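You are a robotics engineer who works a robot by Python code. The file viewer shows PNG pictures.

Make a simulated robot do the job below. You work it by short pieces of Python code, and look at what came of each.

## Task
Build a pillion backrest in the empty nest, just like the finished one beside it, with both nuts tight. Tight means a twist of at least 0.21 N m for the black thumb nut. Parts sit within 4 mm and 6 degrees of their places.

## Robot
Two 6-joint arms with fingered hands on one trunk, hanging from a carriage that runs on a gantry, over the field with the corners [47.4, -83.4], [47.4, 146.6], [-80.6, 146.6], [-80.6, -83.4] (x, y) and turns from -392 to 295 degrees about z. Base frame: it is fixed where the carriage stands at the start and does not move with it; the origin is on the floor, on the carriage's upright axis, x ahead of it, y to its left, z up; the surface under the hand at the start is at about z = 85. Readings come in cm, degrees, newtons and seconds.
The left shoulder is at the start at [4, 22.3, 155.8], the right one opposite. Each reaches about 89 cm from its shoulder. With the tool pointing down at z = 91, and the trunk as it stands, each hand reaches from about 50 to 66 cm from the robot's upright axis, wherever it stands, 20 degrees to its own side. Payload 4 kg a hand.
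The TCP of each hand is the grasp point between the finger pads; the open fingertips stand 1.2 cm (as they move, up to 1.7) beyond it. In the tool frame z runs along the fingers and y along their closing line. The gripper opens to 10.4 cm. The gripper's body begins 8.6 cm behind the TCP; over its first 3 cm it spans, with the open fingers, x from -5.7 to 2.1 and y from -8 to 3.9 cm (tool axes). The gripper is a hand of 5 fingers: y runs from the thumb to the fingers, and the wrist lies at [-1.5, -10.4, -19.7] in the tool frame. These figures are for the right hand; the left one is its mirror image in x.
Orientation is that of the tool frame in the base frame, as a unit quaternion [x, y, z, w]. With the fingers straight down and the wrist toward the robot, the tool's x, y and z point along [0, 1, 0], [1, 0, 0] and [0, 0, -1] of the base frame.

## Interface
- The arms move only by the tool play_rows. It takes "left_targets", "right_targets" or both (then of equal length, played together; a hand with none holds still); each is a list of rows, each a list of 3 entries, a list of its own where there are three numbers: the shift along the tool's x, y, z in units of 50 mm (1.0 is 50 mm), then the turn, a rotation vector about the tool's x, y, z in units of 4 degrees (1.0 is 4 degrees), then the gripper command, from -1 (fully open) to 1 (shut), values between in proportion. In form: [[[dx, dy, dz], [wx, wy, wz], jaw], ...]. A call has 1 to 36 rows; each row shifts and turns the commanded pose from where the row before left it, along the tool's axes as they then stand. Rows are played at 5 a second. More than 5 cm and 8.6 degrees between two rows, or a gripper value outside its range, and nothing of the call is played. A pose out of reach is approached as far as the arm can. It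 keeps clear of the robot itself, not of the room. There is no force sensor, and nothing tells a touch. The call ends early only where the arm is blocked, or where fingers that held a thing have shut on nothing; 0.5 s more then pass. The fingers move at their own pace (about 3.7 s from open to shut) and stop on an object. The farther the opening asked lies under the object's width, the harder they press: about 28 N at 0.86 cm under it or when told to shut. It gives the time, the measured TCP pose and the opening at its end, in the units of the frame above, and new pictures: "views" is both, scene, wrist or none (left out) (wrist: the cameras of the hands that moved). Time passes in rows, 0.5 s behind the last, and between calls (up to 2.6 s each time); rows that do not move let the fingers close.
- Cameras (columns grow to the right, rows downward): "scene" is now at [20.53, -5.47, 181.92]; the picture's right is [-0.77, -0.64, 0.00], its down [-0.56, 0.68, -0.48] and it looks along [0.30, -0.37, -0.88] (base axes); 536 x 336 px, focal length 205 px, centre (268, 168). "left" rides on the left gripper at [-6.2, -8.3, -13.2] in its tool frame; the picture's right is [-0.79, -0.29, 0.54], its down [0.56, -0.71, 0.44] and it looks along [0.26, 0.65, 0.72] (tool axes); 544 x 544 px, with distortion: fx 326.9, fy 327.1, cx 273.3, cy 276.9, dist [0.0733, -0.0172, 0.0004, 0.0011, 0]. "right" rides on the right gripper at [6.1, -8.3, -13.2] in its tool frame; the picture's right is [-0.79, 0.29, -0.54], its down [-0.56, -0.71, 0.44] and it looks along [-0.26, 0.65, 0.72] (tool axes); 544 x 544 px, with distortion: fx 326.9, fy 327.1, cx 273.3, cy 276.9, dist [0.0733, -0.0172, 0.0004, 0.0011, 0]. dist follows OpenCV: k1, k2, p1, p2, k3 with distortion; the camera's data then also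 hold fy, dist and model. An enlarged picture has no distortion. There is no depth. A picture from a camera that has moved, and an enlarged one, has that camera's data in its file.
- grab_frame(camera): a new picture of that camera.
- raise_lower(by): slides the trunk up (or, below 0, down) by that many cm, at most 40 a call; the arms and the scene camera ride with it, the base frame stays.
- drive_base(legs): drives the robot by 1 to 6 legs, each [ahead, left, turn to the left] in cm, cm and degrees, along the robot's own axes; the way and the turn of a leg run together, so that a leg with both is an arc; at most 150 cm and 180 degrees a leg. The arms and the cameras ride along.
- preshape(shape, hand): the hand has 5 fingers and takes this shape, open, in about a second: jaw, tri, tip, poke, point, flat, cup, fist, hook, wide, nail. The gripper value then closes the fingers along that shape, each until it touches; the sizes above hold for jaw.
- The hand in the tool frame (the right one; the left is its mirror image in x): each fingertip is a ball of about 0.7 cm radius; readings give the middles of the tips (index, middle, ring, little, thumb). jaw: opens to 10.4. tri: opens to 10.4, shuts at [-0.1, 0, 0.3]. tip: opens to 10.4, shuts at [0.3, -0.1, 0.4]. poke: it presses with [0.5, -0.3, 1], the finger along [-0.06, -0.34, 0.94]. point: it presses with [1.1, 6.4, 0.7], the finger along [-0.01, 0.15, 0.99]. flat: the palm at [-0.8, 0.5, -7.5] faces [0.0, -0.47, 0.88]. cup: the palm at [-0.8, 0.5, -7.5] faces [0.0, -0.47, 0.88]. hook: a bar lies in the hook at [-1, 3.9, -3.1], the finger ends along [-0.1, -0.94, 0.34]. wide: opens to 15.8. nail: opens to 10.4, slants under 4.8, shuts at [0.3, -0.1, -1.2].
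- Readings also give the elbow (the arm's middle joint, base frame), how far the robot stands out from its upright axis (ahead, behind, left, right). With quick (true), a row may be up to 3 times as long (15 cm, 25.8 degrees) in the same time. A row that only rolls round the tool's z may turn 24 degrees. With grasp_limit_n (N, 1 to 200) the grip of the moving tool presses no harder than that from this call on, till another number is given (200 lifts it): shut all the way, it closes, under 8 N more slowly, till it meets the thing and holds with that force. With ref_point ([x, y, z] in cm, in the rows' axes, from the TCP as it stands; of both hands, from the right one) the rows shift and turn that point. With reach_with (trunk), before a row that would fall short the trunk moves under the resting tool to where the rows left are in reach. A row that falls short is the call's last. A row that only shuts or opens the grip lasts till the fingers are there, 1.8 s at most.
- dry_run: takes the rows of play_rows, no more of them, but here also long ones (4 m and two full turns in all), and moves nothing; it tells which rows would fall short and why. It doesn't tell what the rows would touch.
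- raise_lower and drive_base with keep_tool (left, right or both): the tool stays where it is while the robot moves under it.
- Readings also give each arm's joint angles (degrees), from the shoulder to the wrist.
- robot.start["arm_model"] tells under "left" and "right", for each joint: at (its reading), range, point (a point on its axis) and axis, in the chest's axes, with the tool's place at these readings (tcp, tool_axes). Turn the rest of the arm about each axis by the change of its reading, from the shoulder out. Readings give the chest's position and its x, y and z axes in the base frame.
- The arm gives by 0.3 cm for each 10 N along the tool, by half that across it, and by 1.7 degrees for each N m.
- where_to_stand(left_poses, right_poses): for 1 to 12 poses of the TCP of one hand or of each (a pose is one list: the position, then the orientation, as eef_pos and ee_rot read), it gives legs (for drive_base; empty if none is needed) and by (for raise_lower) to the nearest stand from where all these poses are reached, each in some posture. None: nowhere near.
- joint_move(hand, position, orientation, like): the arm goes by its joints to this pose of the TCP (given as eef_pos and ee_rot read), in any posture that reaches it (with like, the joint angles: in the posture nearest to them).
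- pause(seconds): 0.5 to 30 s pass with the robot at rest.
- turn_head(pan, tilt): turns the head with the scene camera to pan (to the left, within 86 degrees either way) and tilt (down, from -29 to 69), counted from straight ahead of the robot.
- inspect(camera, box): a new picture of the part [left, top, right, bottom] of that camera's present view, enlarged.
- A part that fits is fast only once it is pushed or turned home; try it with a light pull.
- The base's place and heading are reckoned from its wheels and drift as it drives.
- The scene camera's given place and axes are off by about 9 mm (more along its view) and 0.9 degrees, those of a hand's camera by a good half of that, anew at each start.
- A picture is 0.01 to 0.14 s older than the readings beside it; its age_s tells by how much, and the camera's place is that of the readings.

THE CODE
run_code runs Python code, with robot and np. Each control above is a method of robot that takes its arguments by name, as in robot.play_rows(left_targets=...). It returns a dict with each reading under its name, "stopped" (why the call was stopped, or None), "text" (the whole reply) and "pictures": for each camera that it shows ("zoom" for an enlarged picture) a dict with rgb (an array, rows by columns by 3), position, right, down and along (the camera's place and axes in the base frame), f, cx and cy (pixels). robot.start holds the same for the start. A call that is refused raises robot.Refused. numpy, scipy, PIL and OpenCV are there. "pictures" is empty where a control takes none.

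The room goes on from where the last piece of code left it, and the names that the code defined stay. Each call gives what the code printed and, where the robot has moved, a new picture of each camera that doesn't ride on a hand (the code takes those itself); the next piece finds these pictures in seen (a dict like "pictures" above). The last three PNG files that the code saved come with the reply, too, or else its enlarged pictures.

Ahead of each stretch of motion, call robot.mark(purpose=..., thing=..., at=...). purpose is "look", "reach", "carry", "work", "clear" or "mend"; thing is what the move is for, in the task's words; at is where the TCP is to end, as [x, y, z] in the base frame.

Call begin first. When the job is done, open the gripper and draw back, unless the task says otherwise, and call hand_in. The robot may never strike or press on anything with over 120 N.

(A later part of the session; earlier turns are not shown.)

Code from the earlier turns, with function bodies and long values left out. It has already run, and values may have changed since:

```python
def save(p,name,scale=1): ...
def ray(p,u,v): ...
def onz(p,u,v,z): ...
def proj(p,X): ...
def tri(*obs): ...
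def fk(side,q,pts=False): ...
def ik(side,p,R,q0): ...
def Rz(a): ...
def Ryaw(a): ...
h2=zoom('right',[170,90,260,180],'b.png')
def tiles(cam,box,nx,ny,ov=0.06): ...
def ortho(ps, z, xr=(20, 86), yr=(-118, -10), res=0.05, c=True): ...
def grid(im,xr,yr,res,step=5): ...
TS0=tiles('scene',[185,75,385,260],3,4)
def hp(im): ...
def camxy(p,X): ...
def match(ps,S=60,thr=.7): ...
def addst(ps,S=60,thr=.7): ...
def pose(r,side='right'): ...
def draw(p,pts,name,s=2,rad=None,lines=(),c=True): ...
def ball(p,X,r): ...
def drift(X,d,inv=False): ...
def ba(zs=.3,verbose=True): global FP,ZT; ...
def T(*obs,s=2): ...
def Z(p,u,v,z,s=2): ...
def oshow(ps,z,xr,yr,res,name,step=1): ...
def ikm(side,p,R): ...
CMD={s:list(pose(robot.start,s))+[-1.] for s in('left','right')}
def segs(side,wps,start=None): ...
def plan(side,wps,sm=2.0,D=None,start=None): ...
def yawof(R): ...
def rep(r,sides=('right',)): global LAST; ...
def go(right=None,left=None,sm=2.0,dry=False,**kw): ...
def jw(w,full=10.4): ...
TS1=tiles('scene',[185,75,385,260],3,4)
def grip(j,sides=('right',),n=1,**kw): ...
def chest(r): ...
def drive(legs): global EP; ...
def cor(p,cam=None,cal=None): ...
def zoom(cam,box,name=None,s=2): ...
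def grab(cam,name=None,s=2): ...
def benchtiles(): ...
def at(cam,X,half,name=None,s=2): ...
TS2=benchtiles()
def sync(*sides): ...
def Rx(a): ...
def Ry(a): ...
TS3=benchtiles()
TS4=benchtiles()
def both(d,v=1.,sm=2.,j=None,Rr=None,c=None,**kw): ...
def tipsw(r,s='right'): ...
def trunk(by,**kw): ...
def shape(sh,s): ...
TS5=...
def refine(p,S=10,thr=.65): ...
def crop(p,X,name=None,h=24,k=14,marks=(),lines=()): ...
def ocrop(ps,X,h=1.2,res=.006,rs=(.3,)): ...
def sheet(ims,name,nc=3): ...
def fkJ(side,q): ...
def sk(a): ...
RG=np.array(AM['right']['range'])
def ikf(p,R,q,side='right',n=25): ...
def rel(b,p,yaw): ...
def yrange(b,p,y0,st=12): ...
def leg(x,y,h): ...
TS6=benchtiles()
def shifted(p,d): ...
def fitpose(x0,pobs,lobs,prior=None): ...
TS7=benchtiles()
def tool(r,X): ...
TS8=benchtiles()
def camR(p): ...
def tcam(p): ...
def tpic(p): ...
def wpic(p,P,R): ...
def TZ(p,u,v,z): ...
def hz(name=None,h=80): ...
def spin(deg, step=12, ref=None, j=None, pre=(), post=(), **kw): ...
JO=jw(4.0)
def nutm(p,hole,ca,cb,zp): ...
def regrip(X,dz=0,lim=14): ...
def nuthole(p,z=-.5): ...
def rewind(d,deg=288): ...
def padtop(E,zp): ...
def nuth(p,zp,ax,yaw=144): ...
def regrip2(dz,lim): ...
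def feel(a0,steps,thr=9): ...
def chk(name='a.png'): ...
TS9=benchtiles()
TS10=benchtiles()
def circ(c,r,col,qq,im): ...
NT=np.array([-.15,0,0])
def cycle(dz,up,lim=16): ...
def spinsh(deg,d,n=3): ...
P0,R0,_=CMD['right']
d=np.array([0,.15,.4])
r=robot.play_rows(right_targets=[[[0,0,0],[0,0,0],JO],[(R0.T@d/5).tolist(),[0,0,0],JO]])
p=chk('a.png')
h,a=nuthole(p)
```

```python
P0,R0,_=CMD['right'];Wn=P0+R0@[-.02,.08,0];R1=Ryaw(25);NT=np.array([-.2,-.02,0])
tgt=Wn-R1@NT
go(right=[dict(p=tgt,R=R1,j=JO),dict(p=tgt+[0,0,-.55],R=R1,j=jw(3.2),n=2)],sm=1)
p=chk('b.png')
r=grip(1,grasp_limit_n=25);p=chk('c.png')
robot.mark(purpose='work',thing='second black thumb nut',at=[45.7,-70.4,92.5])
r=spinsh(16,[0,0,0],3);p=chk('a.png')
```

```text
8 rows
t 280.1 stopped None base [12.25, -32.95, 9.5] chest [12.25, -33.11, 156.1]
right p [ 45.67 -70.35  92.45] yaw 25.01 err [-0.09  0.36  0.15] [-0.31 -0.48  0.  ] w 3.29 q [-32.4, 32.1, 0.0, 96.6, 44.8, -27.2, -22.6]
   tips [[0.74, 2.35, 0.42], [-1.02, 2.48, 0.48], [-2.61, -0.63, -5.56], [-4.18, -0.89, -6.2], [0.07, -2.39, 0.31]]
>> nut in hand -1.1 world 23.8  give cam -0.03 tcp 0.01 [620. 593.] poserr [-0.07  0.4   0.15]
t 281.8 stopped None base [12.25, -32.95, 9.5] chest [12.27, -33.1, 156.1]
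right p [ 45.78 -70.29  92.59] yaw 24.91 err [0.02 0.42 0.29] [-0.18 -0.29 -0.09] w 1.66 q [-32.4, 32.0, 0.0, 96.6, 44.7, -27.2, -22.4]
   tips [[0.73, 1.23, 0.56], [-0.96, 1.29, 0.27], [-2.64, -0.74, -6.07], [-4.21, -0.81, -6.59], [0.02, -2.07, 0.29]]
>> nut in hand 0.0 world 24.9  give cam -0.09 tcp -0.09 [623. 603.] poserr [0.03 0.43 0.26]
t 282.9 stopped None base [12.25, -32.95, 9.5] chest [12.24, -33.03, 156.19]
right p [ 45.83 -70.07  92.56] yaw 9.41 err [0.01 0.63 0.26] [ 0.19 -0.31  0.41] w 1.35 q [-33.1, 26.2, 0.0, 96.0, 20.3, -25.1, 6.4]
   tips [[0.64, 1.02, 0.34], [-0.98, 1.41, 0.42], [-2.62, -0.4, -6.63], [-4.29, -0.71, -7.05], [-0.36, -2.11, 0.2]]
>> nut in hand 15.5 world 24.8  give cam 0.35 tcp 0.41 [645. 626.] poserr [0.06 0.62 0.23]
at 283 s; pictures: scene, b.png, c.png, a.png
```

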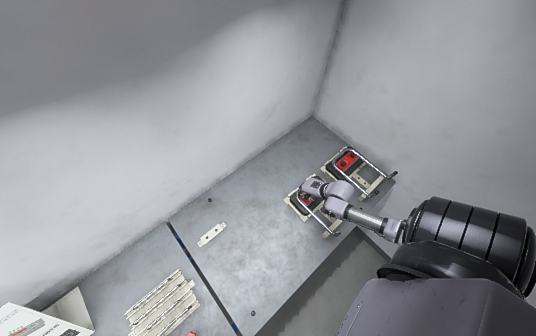

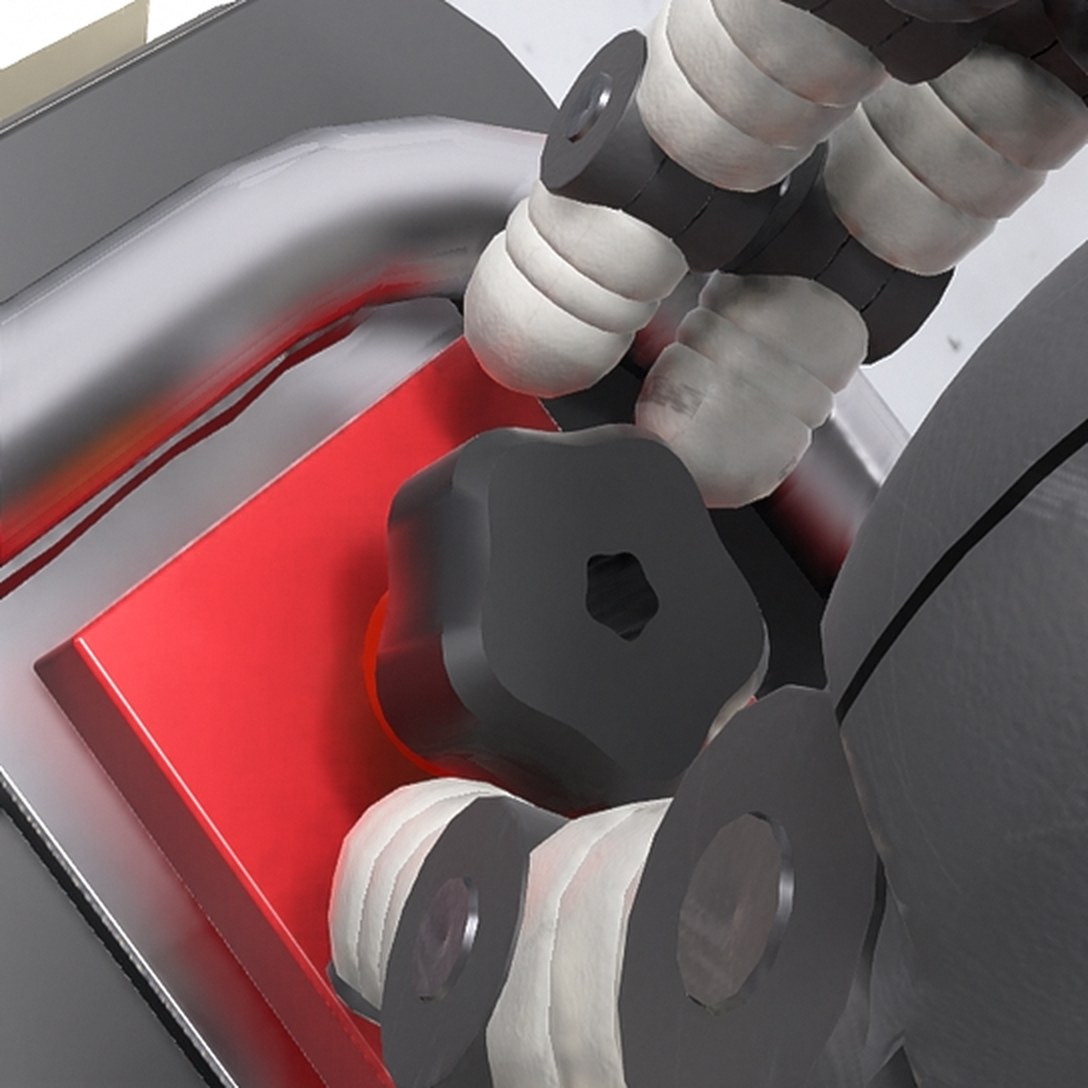

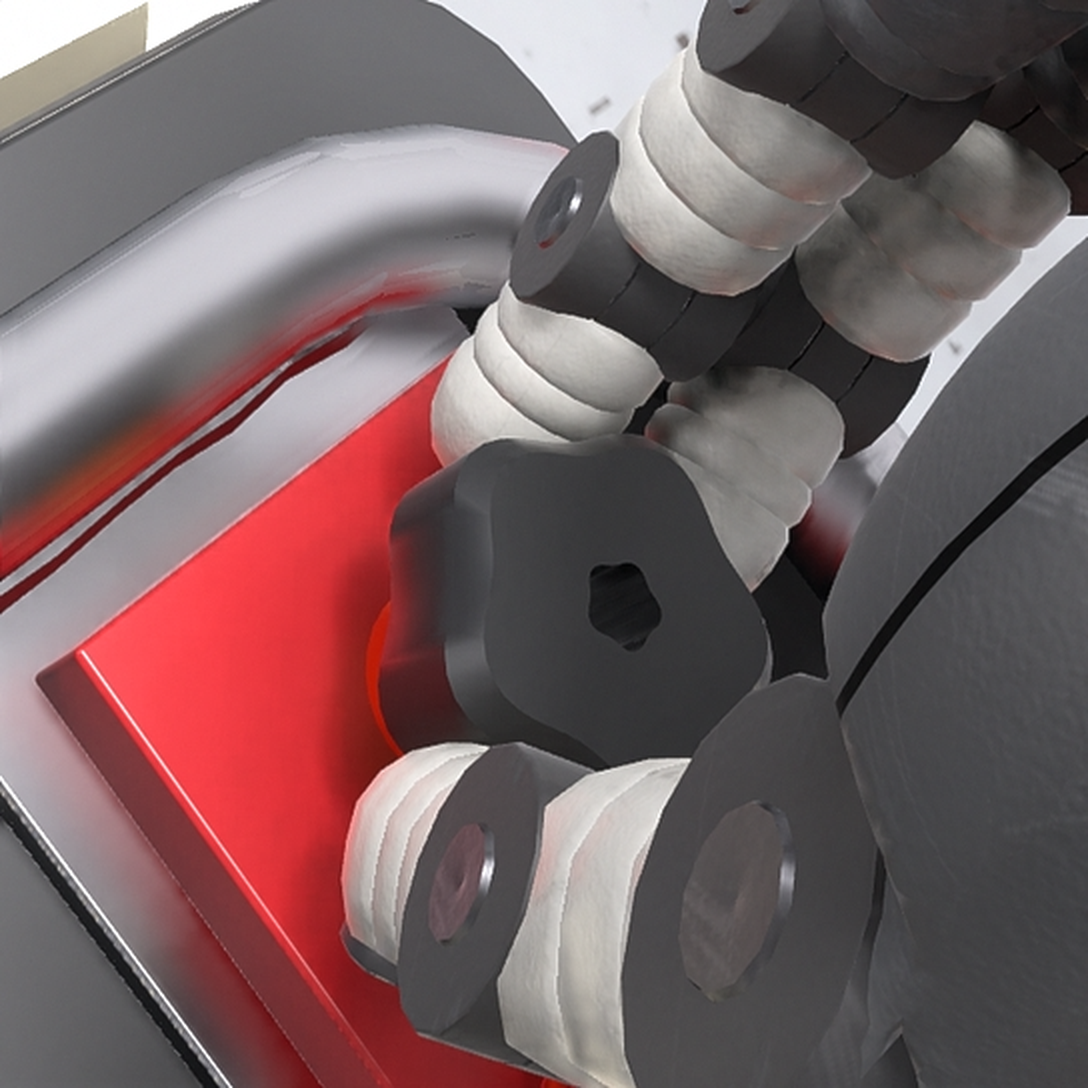

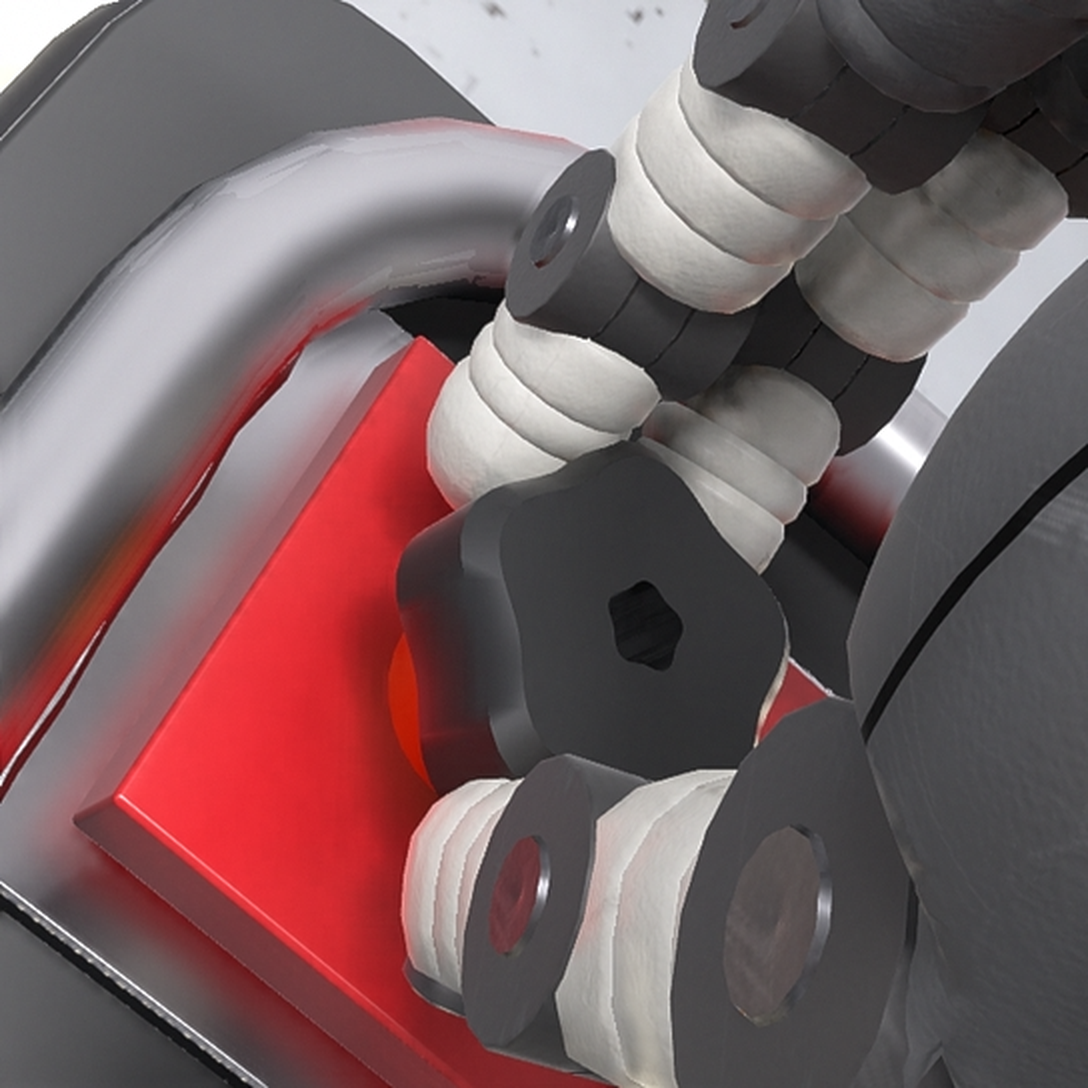

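```python
for k in range(2):
    r=spinsh(0,[0.03,-.2,0],1);p=chk('abc'[k]+'.png')
    if r['right_fingertips'][4][1]>-1.3: break
```

```text
t 283.6 stopped None base [12.25, -32.94, 9.5] chest [12.24, -33.0, 156.19]
right p [ 45.85 -70.11  92.57] yaw 9.65 err [0.   0.79 0.27] [ 0.29 -0.55  0.66] w 1.34 q [-33.1, 26.4, 0.0, 96.0, 20.7, -24.9, 6.1]
   tips [[0.64, 1.02, 0.34], [-0.98, 1.41, 0.42], [-2.62, -0.4, -6.63], [-4.29, -0.71, -7.05], [-0.14, -2.06, 0.33]]
>> nut in hand 15.6 world 25.2  give cam 0.54 tcp 0.65 [640. 625.] poserr [-0.04  0.79  0.26]
t 284.0 stopped None base [12.25, -32.94, 9.5] chest [12.19, -33.12, 156.09]
right p [ 45.81 -70.21  92.52] yaw 9.65 err [-0.07  0.89  0.22] [ 0.37 -0.62  0.66] w 1.35 q [-33.1, 26.6, 0.0, 95.9, 21.1, -24.7, 6.0]
   tips [[0.64, 1.02, 0.34], [-0.98, 1.41, 0.42], [-2.62, -0.4, -6.63], [-4.29, -0.71, -7.05], [-0.14, -2.06, 0.33]]
>> nut in hand 15.0 world 24.5  give cam 0.50 tcp 0.65 [638. 623.] poserr [-0.11  0.88  0.24]
at 284 s; pictures: scene, a.png, b.png
```

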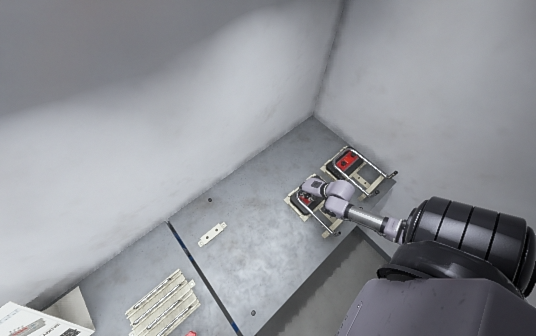

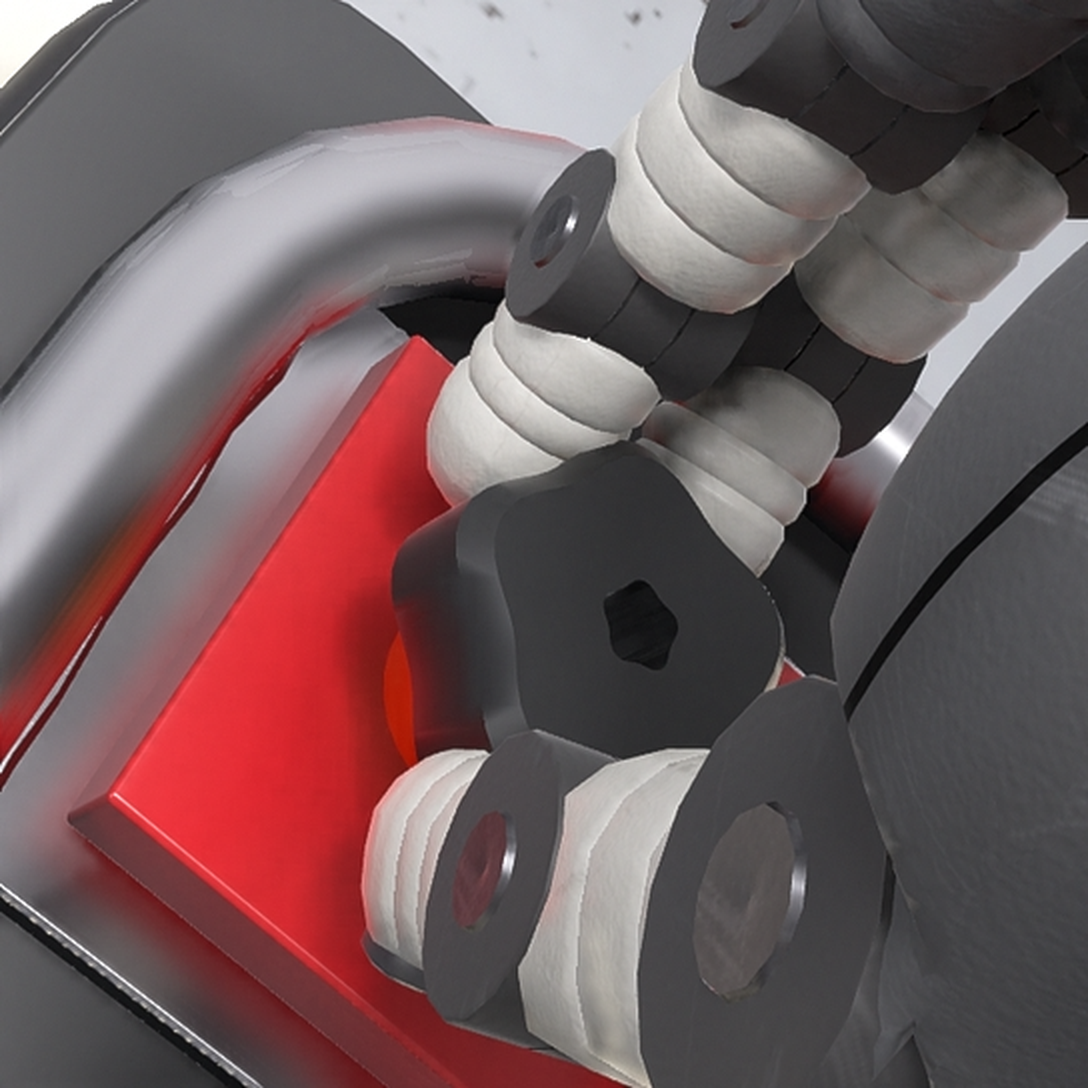

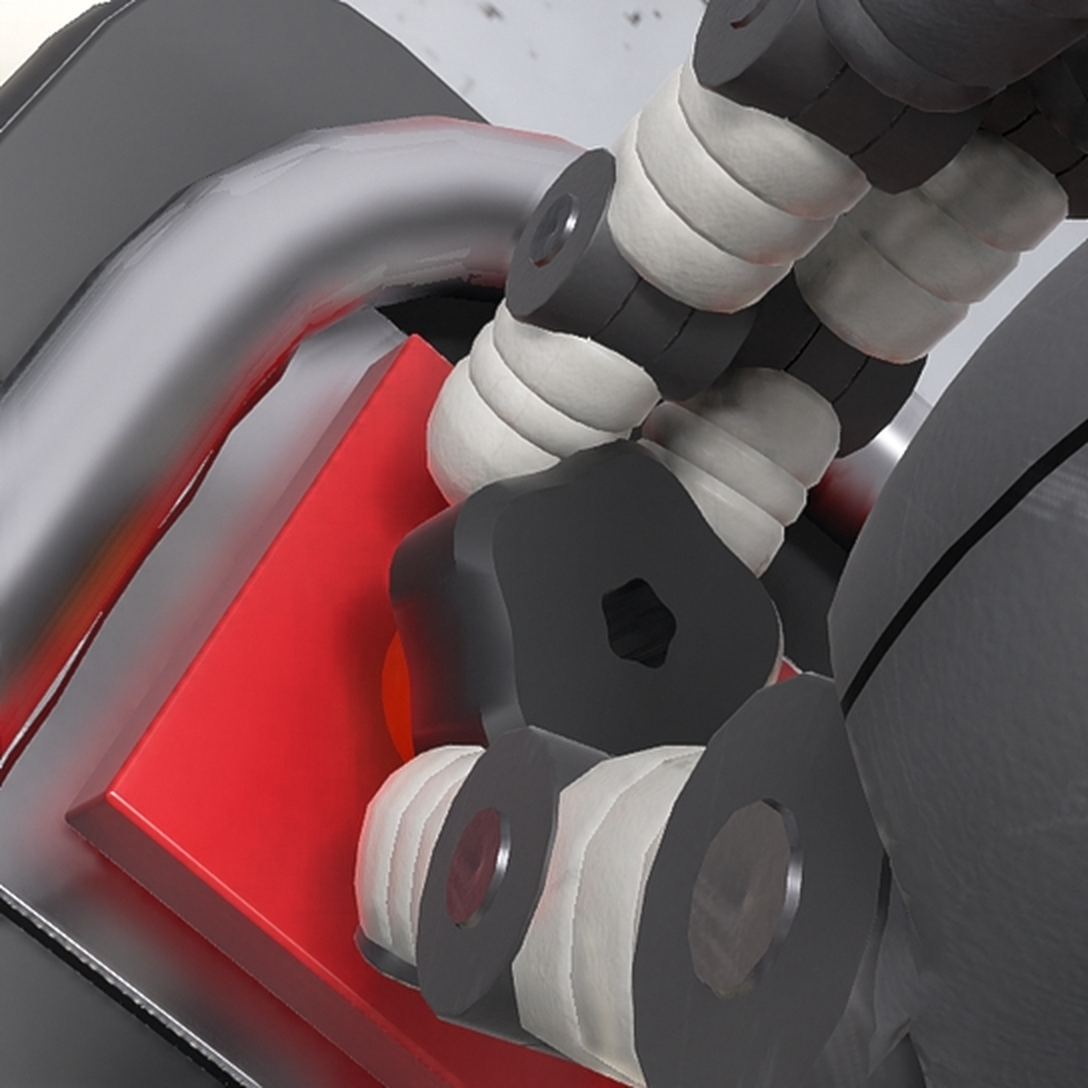

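```python
r=spinsh(3,[0.03,-.2,0],1);p=chk('a.png')
```

```text
t 284.5 stopped None base [12.25, -32.94, 9.5] chest [12.18, -33.08, 156.08]
right p [ 45.83 -70.23  92.54] yaw 6.65 err [-0.09  1.07  0.24] [ 0.51 -0.46  0.65] w 1.35 q [-33.2, 25.9, 0.0, 95.6, 17.1, -24.7, 11.3]
   tips [[0.64, 1.02, 0.34], [-0.98, 1.41, 0.42], [-2.62, -0.4, -6.63], [-4.29, -0.71, -7.05], [-0.14, -2.06, 0.33]]
>> nut in hand 17.8 world 24.5  give cam 0.69 tcp 0.65 [638. 624.] poserr [-0.07  1.05  0.27]
at 284 s; pictures: scene, a.png
```

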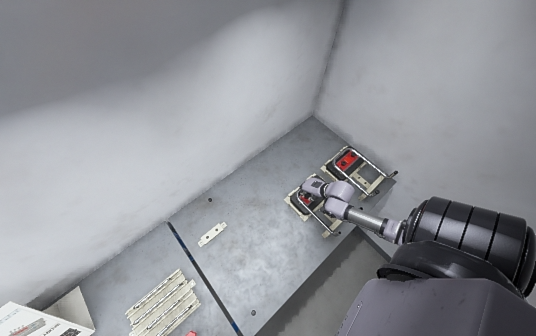

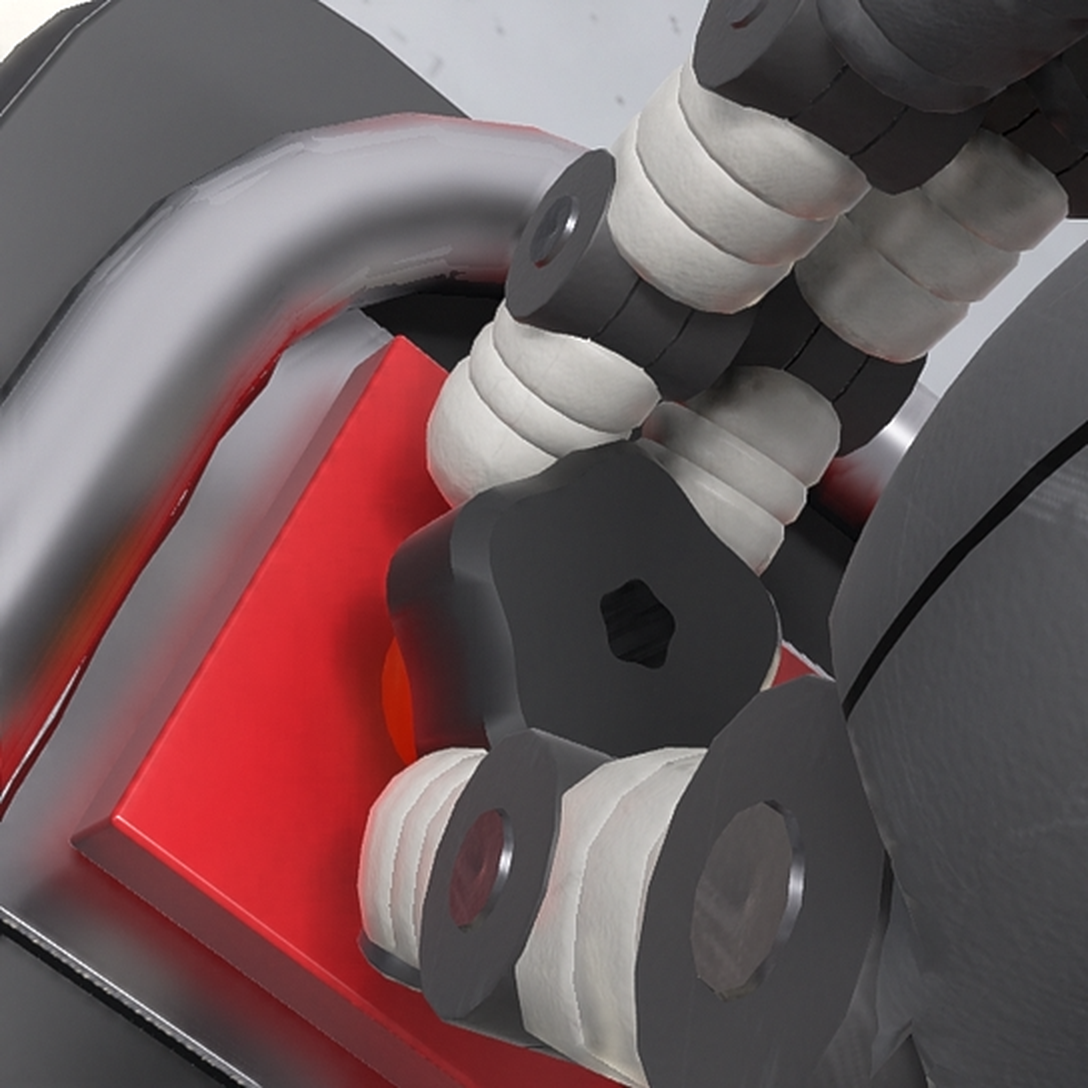

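```python
b=(12.2,-33.05,9.5,156.1)
for yaw in(-45,-30,-15,0,15,30):
    for bz in(156.1,150):
        q,m,el=ikf(*rel(b[:3]+(bz,),[75.9,-35.5,87.1],yaw),[10,10,0,60,0,-30,0],n=60);print('plug1',yaw,bz,np.round(q),round(m))
print(RG)
for b in [(-12,-25,0),(-15,-20,0),(-15,-30,0),(-15,-30,10),(-20,-35,10),(-20,-35,20),(-15,-35,20),(-10,-35,30),(-15,-40,30)]:
    o=[]
    for yaw in(0,30,60,90):
        q,m,el=ikf(*rel(b+(156.1,),[27,-23.3,87.1],yaw),[0,20,0,70,10,-45,0],n=60);o.append((round(q[1]),round(m)))
    o2=[]
    for y in(-66.9,-81.9):
      for yaw in(-30,0,30):
        q,m,el=ikf(*rel(b+(156.1,),[25.7,y,97.7],yaw),[0,30,0,80,10,-45,0],n=60);o2.append(round(m))
    print(b,o,o2)
```

```text
plug1 -45 156.1 [ 35. -15.   0.  13. -55. -50. 100.] -99
plug1 -45 150 [ 37. -17.   0.  17. -58. -54.  99.] -99
plug1 -30 156.1 [ 41. -14.   0.  -3. -63. -27.  97.] -99
plug1 -30 150 [ 40. -15.   0.   7. -63. -41.  95.] -99
plug1 -15 156.1 [ 33. -15.   0.  15. -34. -27.  54.] -99
plug1 -15 150 [ 42. -13.   0.   1. -70. -28.  90.] -99
plug1 0 156.1 [ 38. -13.   0.   5. -32. -11.  40.] -99
plug1 0 150 [ 37. -12.   0.  15. -52. -23.  57.] 0
plug1 15 156.1 [  40.   -1.    0.    9. -176.   12.  172.] -99
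plug1 15 150 [ 35. -11.   0.  22. -22. -23.  16.] 1
plug1 30 156.1 [  41.    2.    0.    5. -162.   11.  148.] -99
plug1 30 150 [ 38.  -9.   0.  24.   6. -27. -22.] 3
[[ -66.  170.]
 [ -23.  147.]
 [   0.    0.]
 [   2.  144.]
 [-164.  164.]
 [-115.  115.]
 [-172.  172.]]
(-12, -25, 0) [(-27, -15), (-27, -15), (-22, -10), (-19, -7)] [29, 39, 47, 48, 52, 51]
(-15, -20, 0) [(-23, -11), (-21, -9), (-16, -4), (-14, -2)] [35, 44, 50, 50, 48, 16]
(-15, -30, 0) [(-28, -16), (-29, -17), (-25, -13), (-22, -10)] [20, 29, 38, 41, 49, 54]
(-15, -30, 10) [(-25, -13), (-25, -13), (-20, -8), (-16, -4)] [30, 40, 41, 39, 37, 43]
(-20, -35, 10) [(-23, -11), (-24, -12), (-21, -9), (-17, -99)] [22, 30, 40, 44, 48, 53]
(-20, -35, 20) [(-20, -8), (-20, -8), (-15, -3), (-11, 1)] [32, 37, 37, 33, 29, 32]
(-15, -35, 20) [(-23, -11), (-23, -11), (-19, -7), (-14, -2)] [31, 29, 27, 23, 19, 20]
(-10, -35, 30) [(-23, -11), (-21, -9), (-17, -5), (-12, 0)] [16, 9, -99, 1, -14, -4]
(-15, -40, 30) [(-22, -10), (-20, -8), (-17, -5), (-12, 0)] [28, 21, 18, 11, 5, -99]
at 284 s; pictures: none, as the robot has not moved
```

```python
s60=at('scene',[[77.5,-35.5,86.5]],22,'s60.png')
s61=at('scene',[[27,-23.3,86.5]],22,'s61.png')
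s62=at('scene',[[81,-16,86.5]],30,'s62.png')
```

```text
at 284 s; pictures: s60.png, s61.png, s62.png
```

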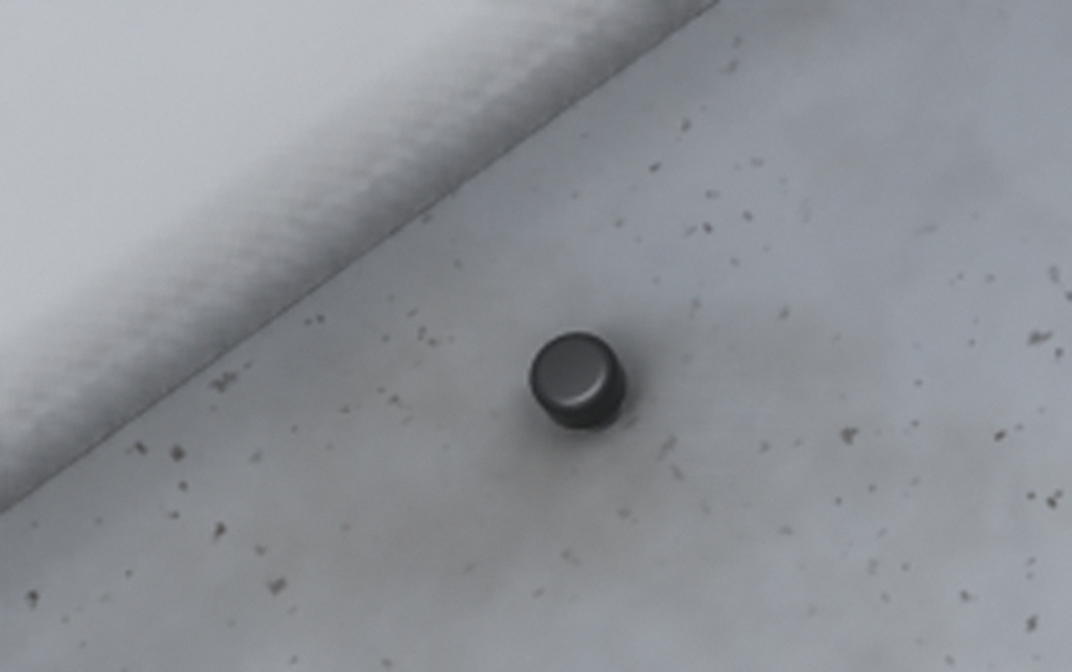

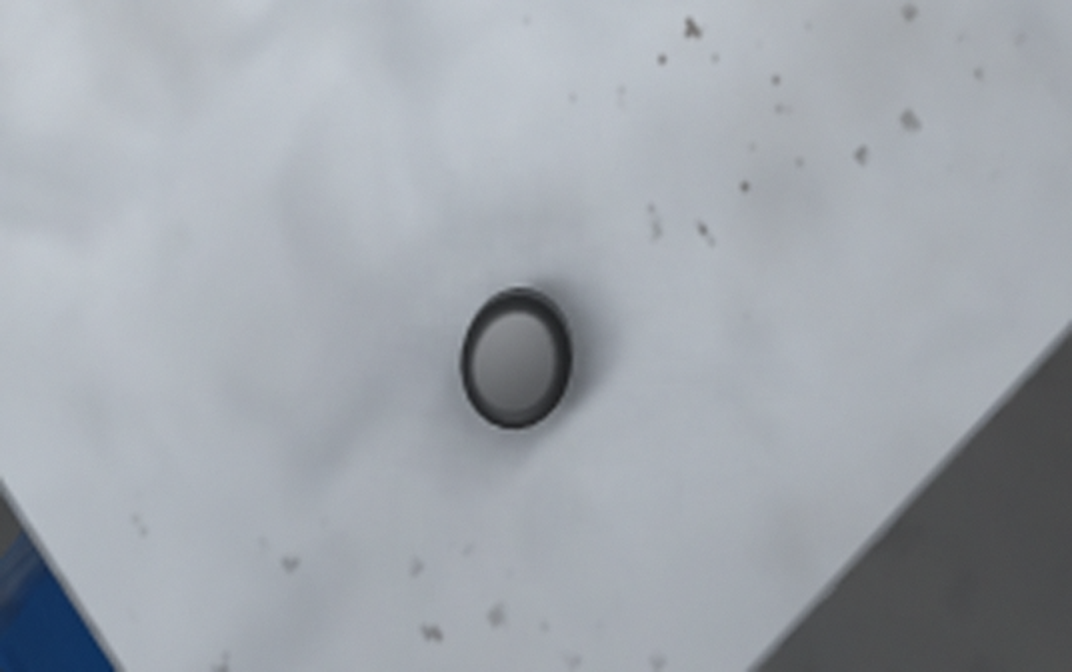

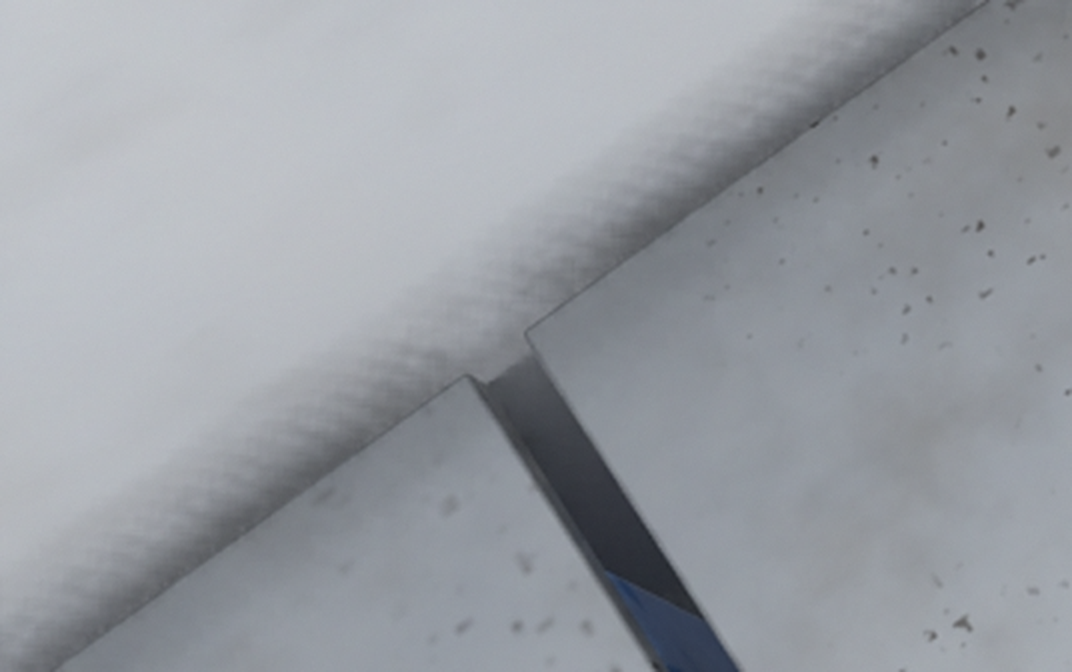

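```python
print(Z(s60,571,370,87.3),Z(s60,430,208,85.21),Z(s60,100,440,85.21),Z(s61,513,364,87.3))
for i,Ts in enumerate([TS0,TS1,TS2,TS3,TS4,TS5,TS6,TS7,TS8,TS9,TS10]): print(i,len(Ts),np.round(Ts[0]['position']))
print(robot.start['pictures'].keys())
s63=at('scene',[[81.4,-114.3,90]],20,'s63.png')
save(h2,'a.png')
```

```text
[ 76.12 -35.6   87.3 ] [ 81.93 -35.39  85.21] [ 82.01 -27.65  85.21] [ 27.02 -22.89  87.3 ]
0 12 [ 21.  -5. 182.]
1 12 [ 21.  -5. 182.]
2 15 [ 14. -54. 182.]
3 15 [ 14. -54. 182.]
4 15 [ 19. -54. 182.]
5 16 [ 15. -80. 182.]
6 12 [ 37. -42. 182.]
7 12 [ 36. -30. 182.]
8 15 [ 35. -41. 182.]
9 12 [ 27. -17. 182.]
10 15 [ 33. -35. 182.]
dict_keys(['scene', 'right', 'left'])
at 284 s; pictures: s63.png, a.png
```

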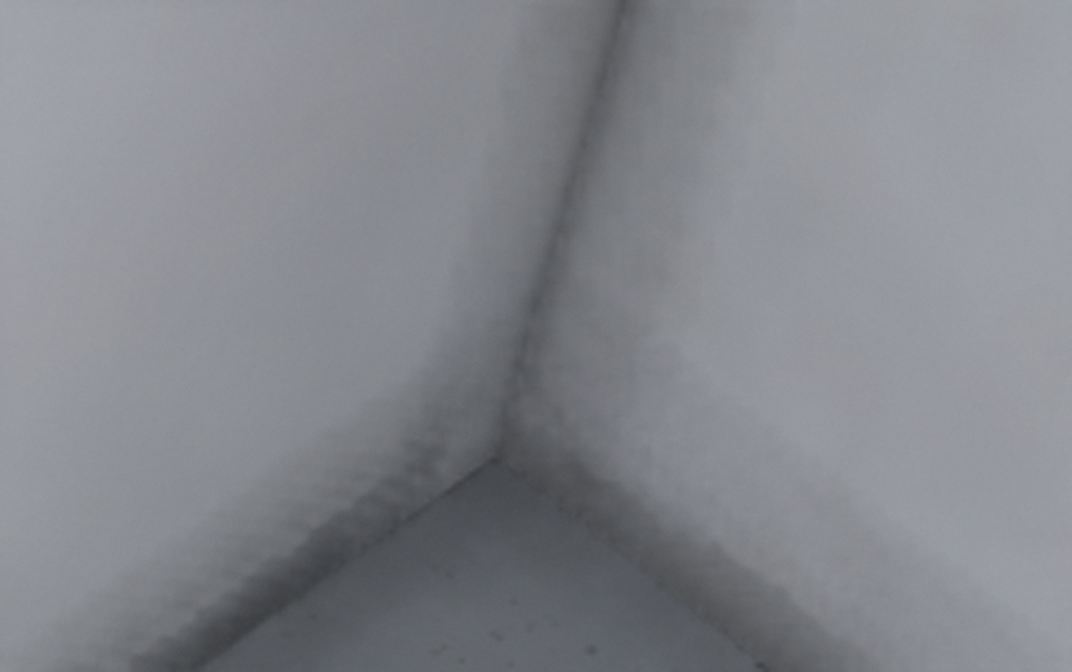

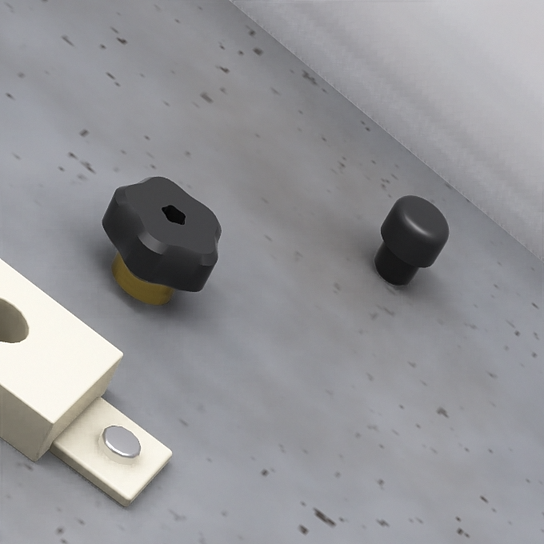

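```python
def TX(p,u,v,x):
    a=TZ(p,u,v,0);c=cor(tpic(p))['position'];return c+(a-c)*(x-c[0])/(a[0]-c[0])
gg=grab('right','R61.png')
for uv in[(575,548),(631,484),(645,457),(700,425),(760,395)]: print(uv,TX(gg,*uv,1.7),TX(gg,*uv,2.0))
for b in [(16,-33,28),(18,-31,28),(18,-28,24),(20,-26,20),(20,-30,28)]:
    for yaw in(-10,0):
        q,m,el=ikf(*rel(b+(156.1,),[76.1,-35.6,87.1],yaw),[10,10,0,60,0,-30,0],n=60);print('plug1',b,yaw,np.round(q),round(m))
res=[]
for bx in(-25,-20,-15,-10,-5):
  for by in(-35,-30,-25,-20,-15):
    for h in(-10,0,10,20,30):
        b=(bx,by,h,156.1)
        m1=max((ikf(*rel(b,[27,-23,87.1],yaw),[0,20,0,70,10,-45,0],n=40)[1],yaw) for yaw in(60,90,110))
        if m1[0]<0: continue
        m2=[max((ikf(*rel(b,[25.7,y,97.7],yaw),[0,30,0,80,10,-45,0],n=40)[1],yaw) for yaw in(-60,-30,0)) for y in(-66.9,-81.9)]
        res.append((min(m1[0],m2[0][0],m2[1][0]),b[:3],np.round(m1),np.round(m2).tolist()))
for x in sorted(res,key=lambda x:-x[0])[:12]: print(x)
```

```text
(575, 548) [ 1.7   3.32 -1.46] [ 2.    2.59 -2.21]
(631, 484) [ 1.7   4.34 -3.44] [ 2.    3.55 -4.06]
(645, 457) [ 1.7   5.2  -3.71] [ 2.    4.35 -4.32]
(700, 425) [ 1.7   4.45 -5.83] [ 2.    3.65 -6.3 ]
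(760, 395) [ 1.7   3.62 -7.63] [ 2.    2.88 -7.98]
plug1 (16, -33, 28) -10 [ 17.  -1.   0.  36. -48. -32.  75.] 11
plug1 (16, -33, 28) 0 [ 15.  -0.   0.  40. -39. -27.  59.] 12
plug1 (18, -31, 28) -10 [ 11.  -1.   0.  45. -44. -34.  70.] 11
plug1 (18, -31, 28) 0 [ 10.   0.   0.  48. -35. -29.  55.] 12
plug1 (18, -28, 24) -10 [ 12.  -1.   0.  44. -43. -31.  66.] 11
plug1 (18, -28, 24) 0 [ 11.   0.   0.  47. -32. -27.  49.] 12
plug1 (20, -26, 20) -10 [ 10.  -3.   0.  47. -42. -31.  62.] 9
plug1 (20, -26, 20) 0 [  9.  -2.   0.  50. -31. -27.  43.] 10
plug1 (20, -30, 28) -10 [  7.  -1.   0.  51. -42. -35.  68.] 11
plug1 (20, -30, 28) 0 [  5.   0.   0.  54. -34. -30.  53.] 12
(np.float64(29.566842856352384), (-25, -15, 30), array([30., 90.]), [[31.0, -60.0], [31.0, -60.0]])
(np.float64(24.394919083090628), (-25, -20, 30), array([24., 90.]), [[33.0, -60.0], [33.0, -60.0]])
(np.float64(22.718115243977785), (-20, -20, 30), array([ 23., 110.]), [[24.0, -60.0], [25.0, 0.0]])
(np.float64(20.686534020325617), (-25, -15, 20), array([21., 90.]), [[51.0, -60.0], [28.0, -30.0]])
(np.float64(19.8692049506844), (-20, -15, 30), array([28., 90.]), [[20.0, -60.0], [26.0, -30.0]])
(np.float64(19.698058914122864), (-20, -15, 20), array([20., 90.]), [[39.0, -60.0], [42.0, -60.0]])
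(np.float64(19.545312160075955), (-25, -25, 30), array([ 20., 110.]), [[37.0, -60.0], [30.0, -60.0]])
(np.float64(18.3527447937554), (-15, -15, 20), array([18., 90.]), [[29.0, -60.0], [30.0, -60.0]])
(np.float64(17.635595400051116), (-20, -25, 30), array([ 18., 110.]), [[28.0, -60.0], [18.0, -60.0]])
(np.float64(16.60341353017892), (-10, -15, 20), array([17., 90.]), [[19.0, -60.0], [22.0, 0.0]])
(np.float64(15.88625124413142), (-25, -20, 20), array([16., 90.]), [[46.0, -60.0], [43.0, -30.0]])
(np.float64(14.685171456304865), (-25, -30, 30), array([15., 90.]), [[42.0, -60.0], [31.0, -60.0]])
at 284 s; pictures: R61.png
```

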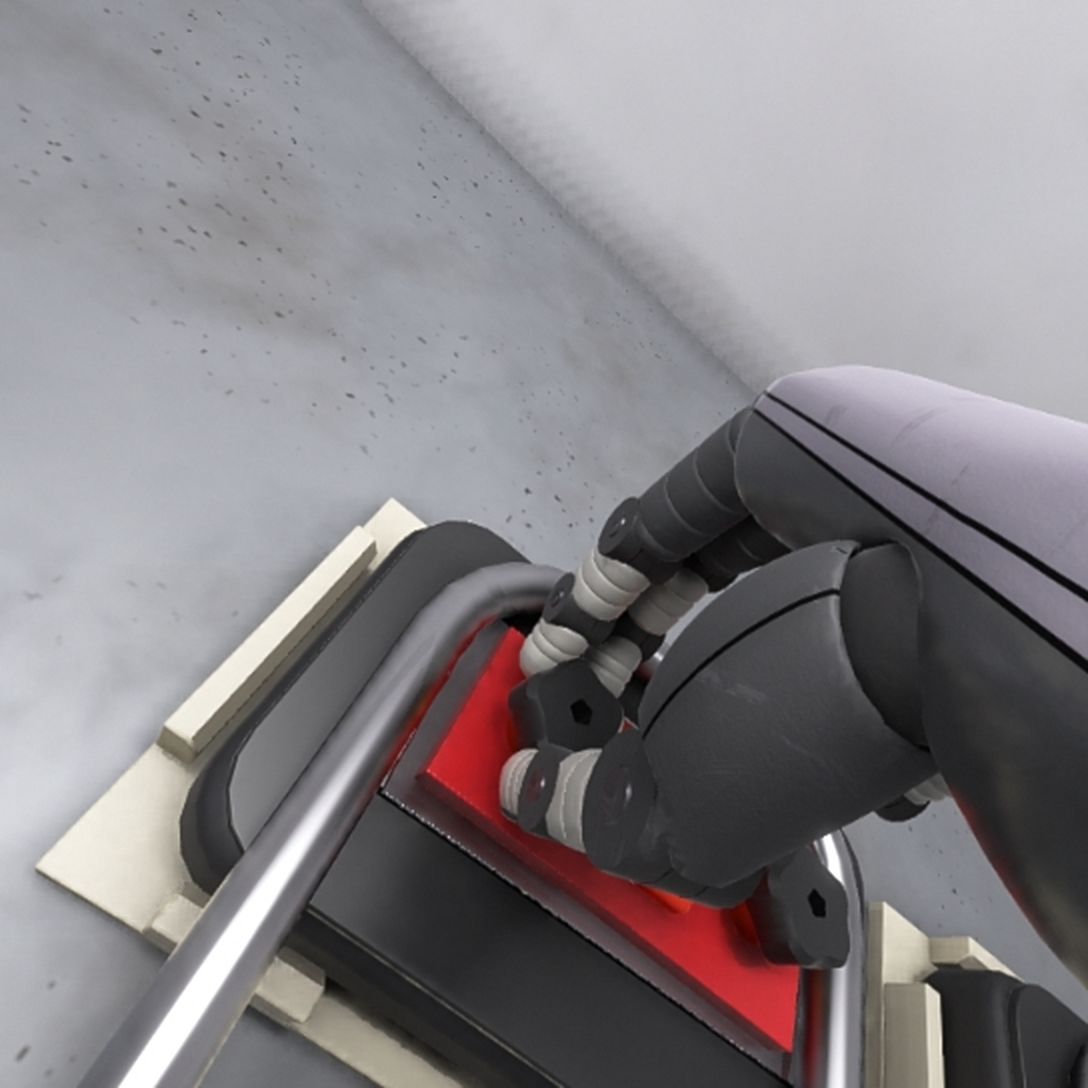

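```python
robot.mark(purpose='clear',thing='second black thumb nut',at=[48,-68,99])
P0,R0,_=CMD['right'];P1=P0+[-.08,.6,0]
r=robot.play_rows(right_targets=[[(R0.T@(P1-P0)/5).tolist(),[0,0,0],1],[[0,0,0],[0,0,0],jw(3.7)]]);CMD['right']=[P1,R0,jw(3.7)];rep(r)
p=chk('a.png')
go(right=[dict(p=P1+[0,0,2.5],R=R0,j=jw(3.7),n=2),dict(p=P1+[3,2,6],R=Ryaw(0),j=jw(3.3),n=3)])
robot.mark(purpose='reach',thing='first black plug',at=[76.1,-35.6,87.1])
drive([leg(19,-30,27)])
TS11=benchtiles();addst(TS11,S=30);ba(verbose=False)
s64=at('scene',[[76,-35.5,86.5]],22,'s64.png')
s65=at('scene',[[38,-88,91]],45,'s65.png')
```

```text
t 286.2 stopped None base [12.25, -32.95, 9.5] chest [12.19, -33.15, 155.99]
right p [ 45.8  -70.4   92.45] yaw 6.32 err [-0.04  0.3   0.15] [-0.08 -0.09  0.32] w 3.91 q [-32.9, 25.1, 0.0, 95.4, 15.4, -25.3, 12.3]
   tips [[0.77, 2.53, 0.39], [-1.05, 2.65, 0.4], [-2.65, -0.62, -5.55], [-4.19, -0.94, -6.13], [0.05, -2.64, 0.32]]
>> nut in hand 18.5 world 24.6  give cam 0.17 tcp 0.32 [634. 595.] poserr [-0.06  0.31  0.18]
7 rows
t 288.0 stopped None base [12.25, -32.95, 9.5] chest [12.2, -33.15, 155.99]
right p [ 48.71 -68.42  98.52] yaw 0.32 err [-0.13  0.28  0.22] [-0.16 -0.16  0.32] w 3.44 q [-32.9, 25.9, 0.0, 106.9, 5.9, -37.8, 26.8]
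   tips [[0.85, 2.32, 0.51], [-1.09, 2.35, 0.37], [-2.6, -0.8, -5.56], [-4.18, -1.01, -6.17], [0.04, -2.42, 0.35]]
t 289.6 stopped None base [18.88, -28.76, 26.9] chest [18.51, -29.07, 156.23]
right p [ 63.86 -51.61  98.46] yaw 17.82 err [-0.2   0.23  0.22] [-0.14 -0.18  0.32] w 3.44 q [-32.9, 25.8, 0.0, 106.8, 5.9, -37.8, 26.7]
   tips [[0.85, 2.32, 0.51], [-1.09, 2.35, 0.37], [-2.6, -0.8, -5.56], [-4.18, -1.01, -6.17], [0.04, -2.42, 0.35]]
left p [ 34.64  20.76 102.05] yaw 11.77 err [ 0.03 -0.21 -0.08] [ 0.27 -0.22  0.12] w 3.45 q [-21.4, 28.6, 0.0, 110.1, 30.9, -49.5, -7.5]
   tips [[-0.81, 2.35, -1.22], [1.02, -0.42, -4.68], [2.66, -0.71, -5.46], [4.15, -1.02, -6.2], [-0.05, -2.54, -1.36]]
[43.0, 17.1, 45.7, 47.2]
scene 411 matches; shift [-0.03  0.12] spread [0.09 0.1 ]
at 290 s; pictures: scene, a.png, s64.png, s65.png
```

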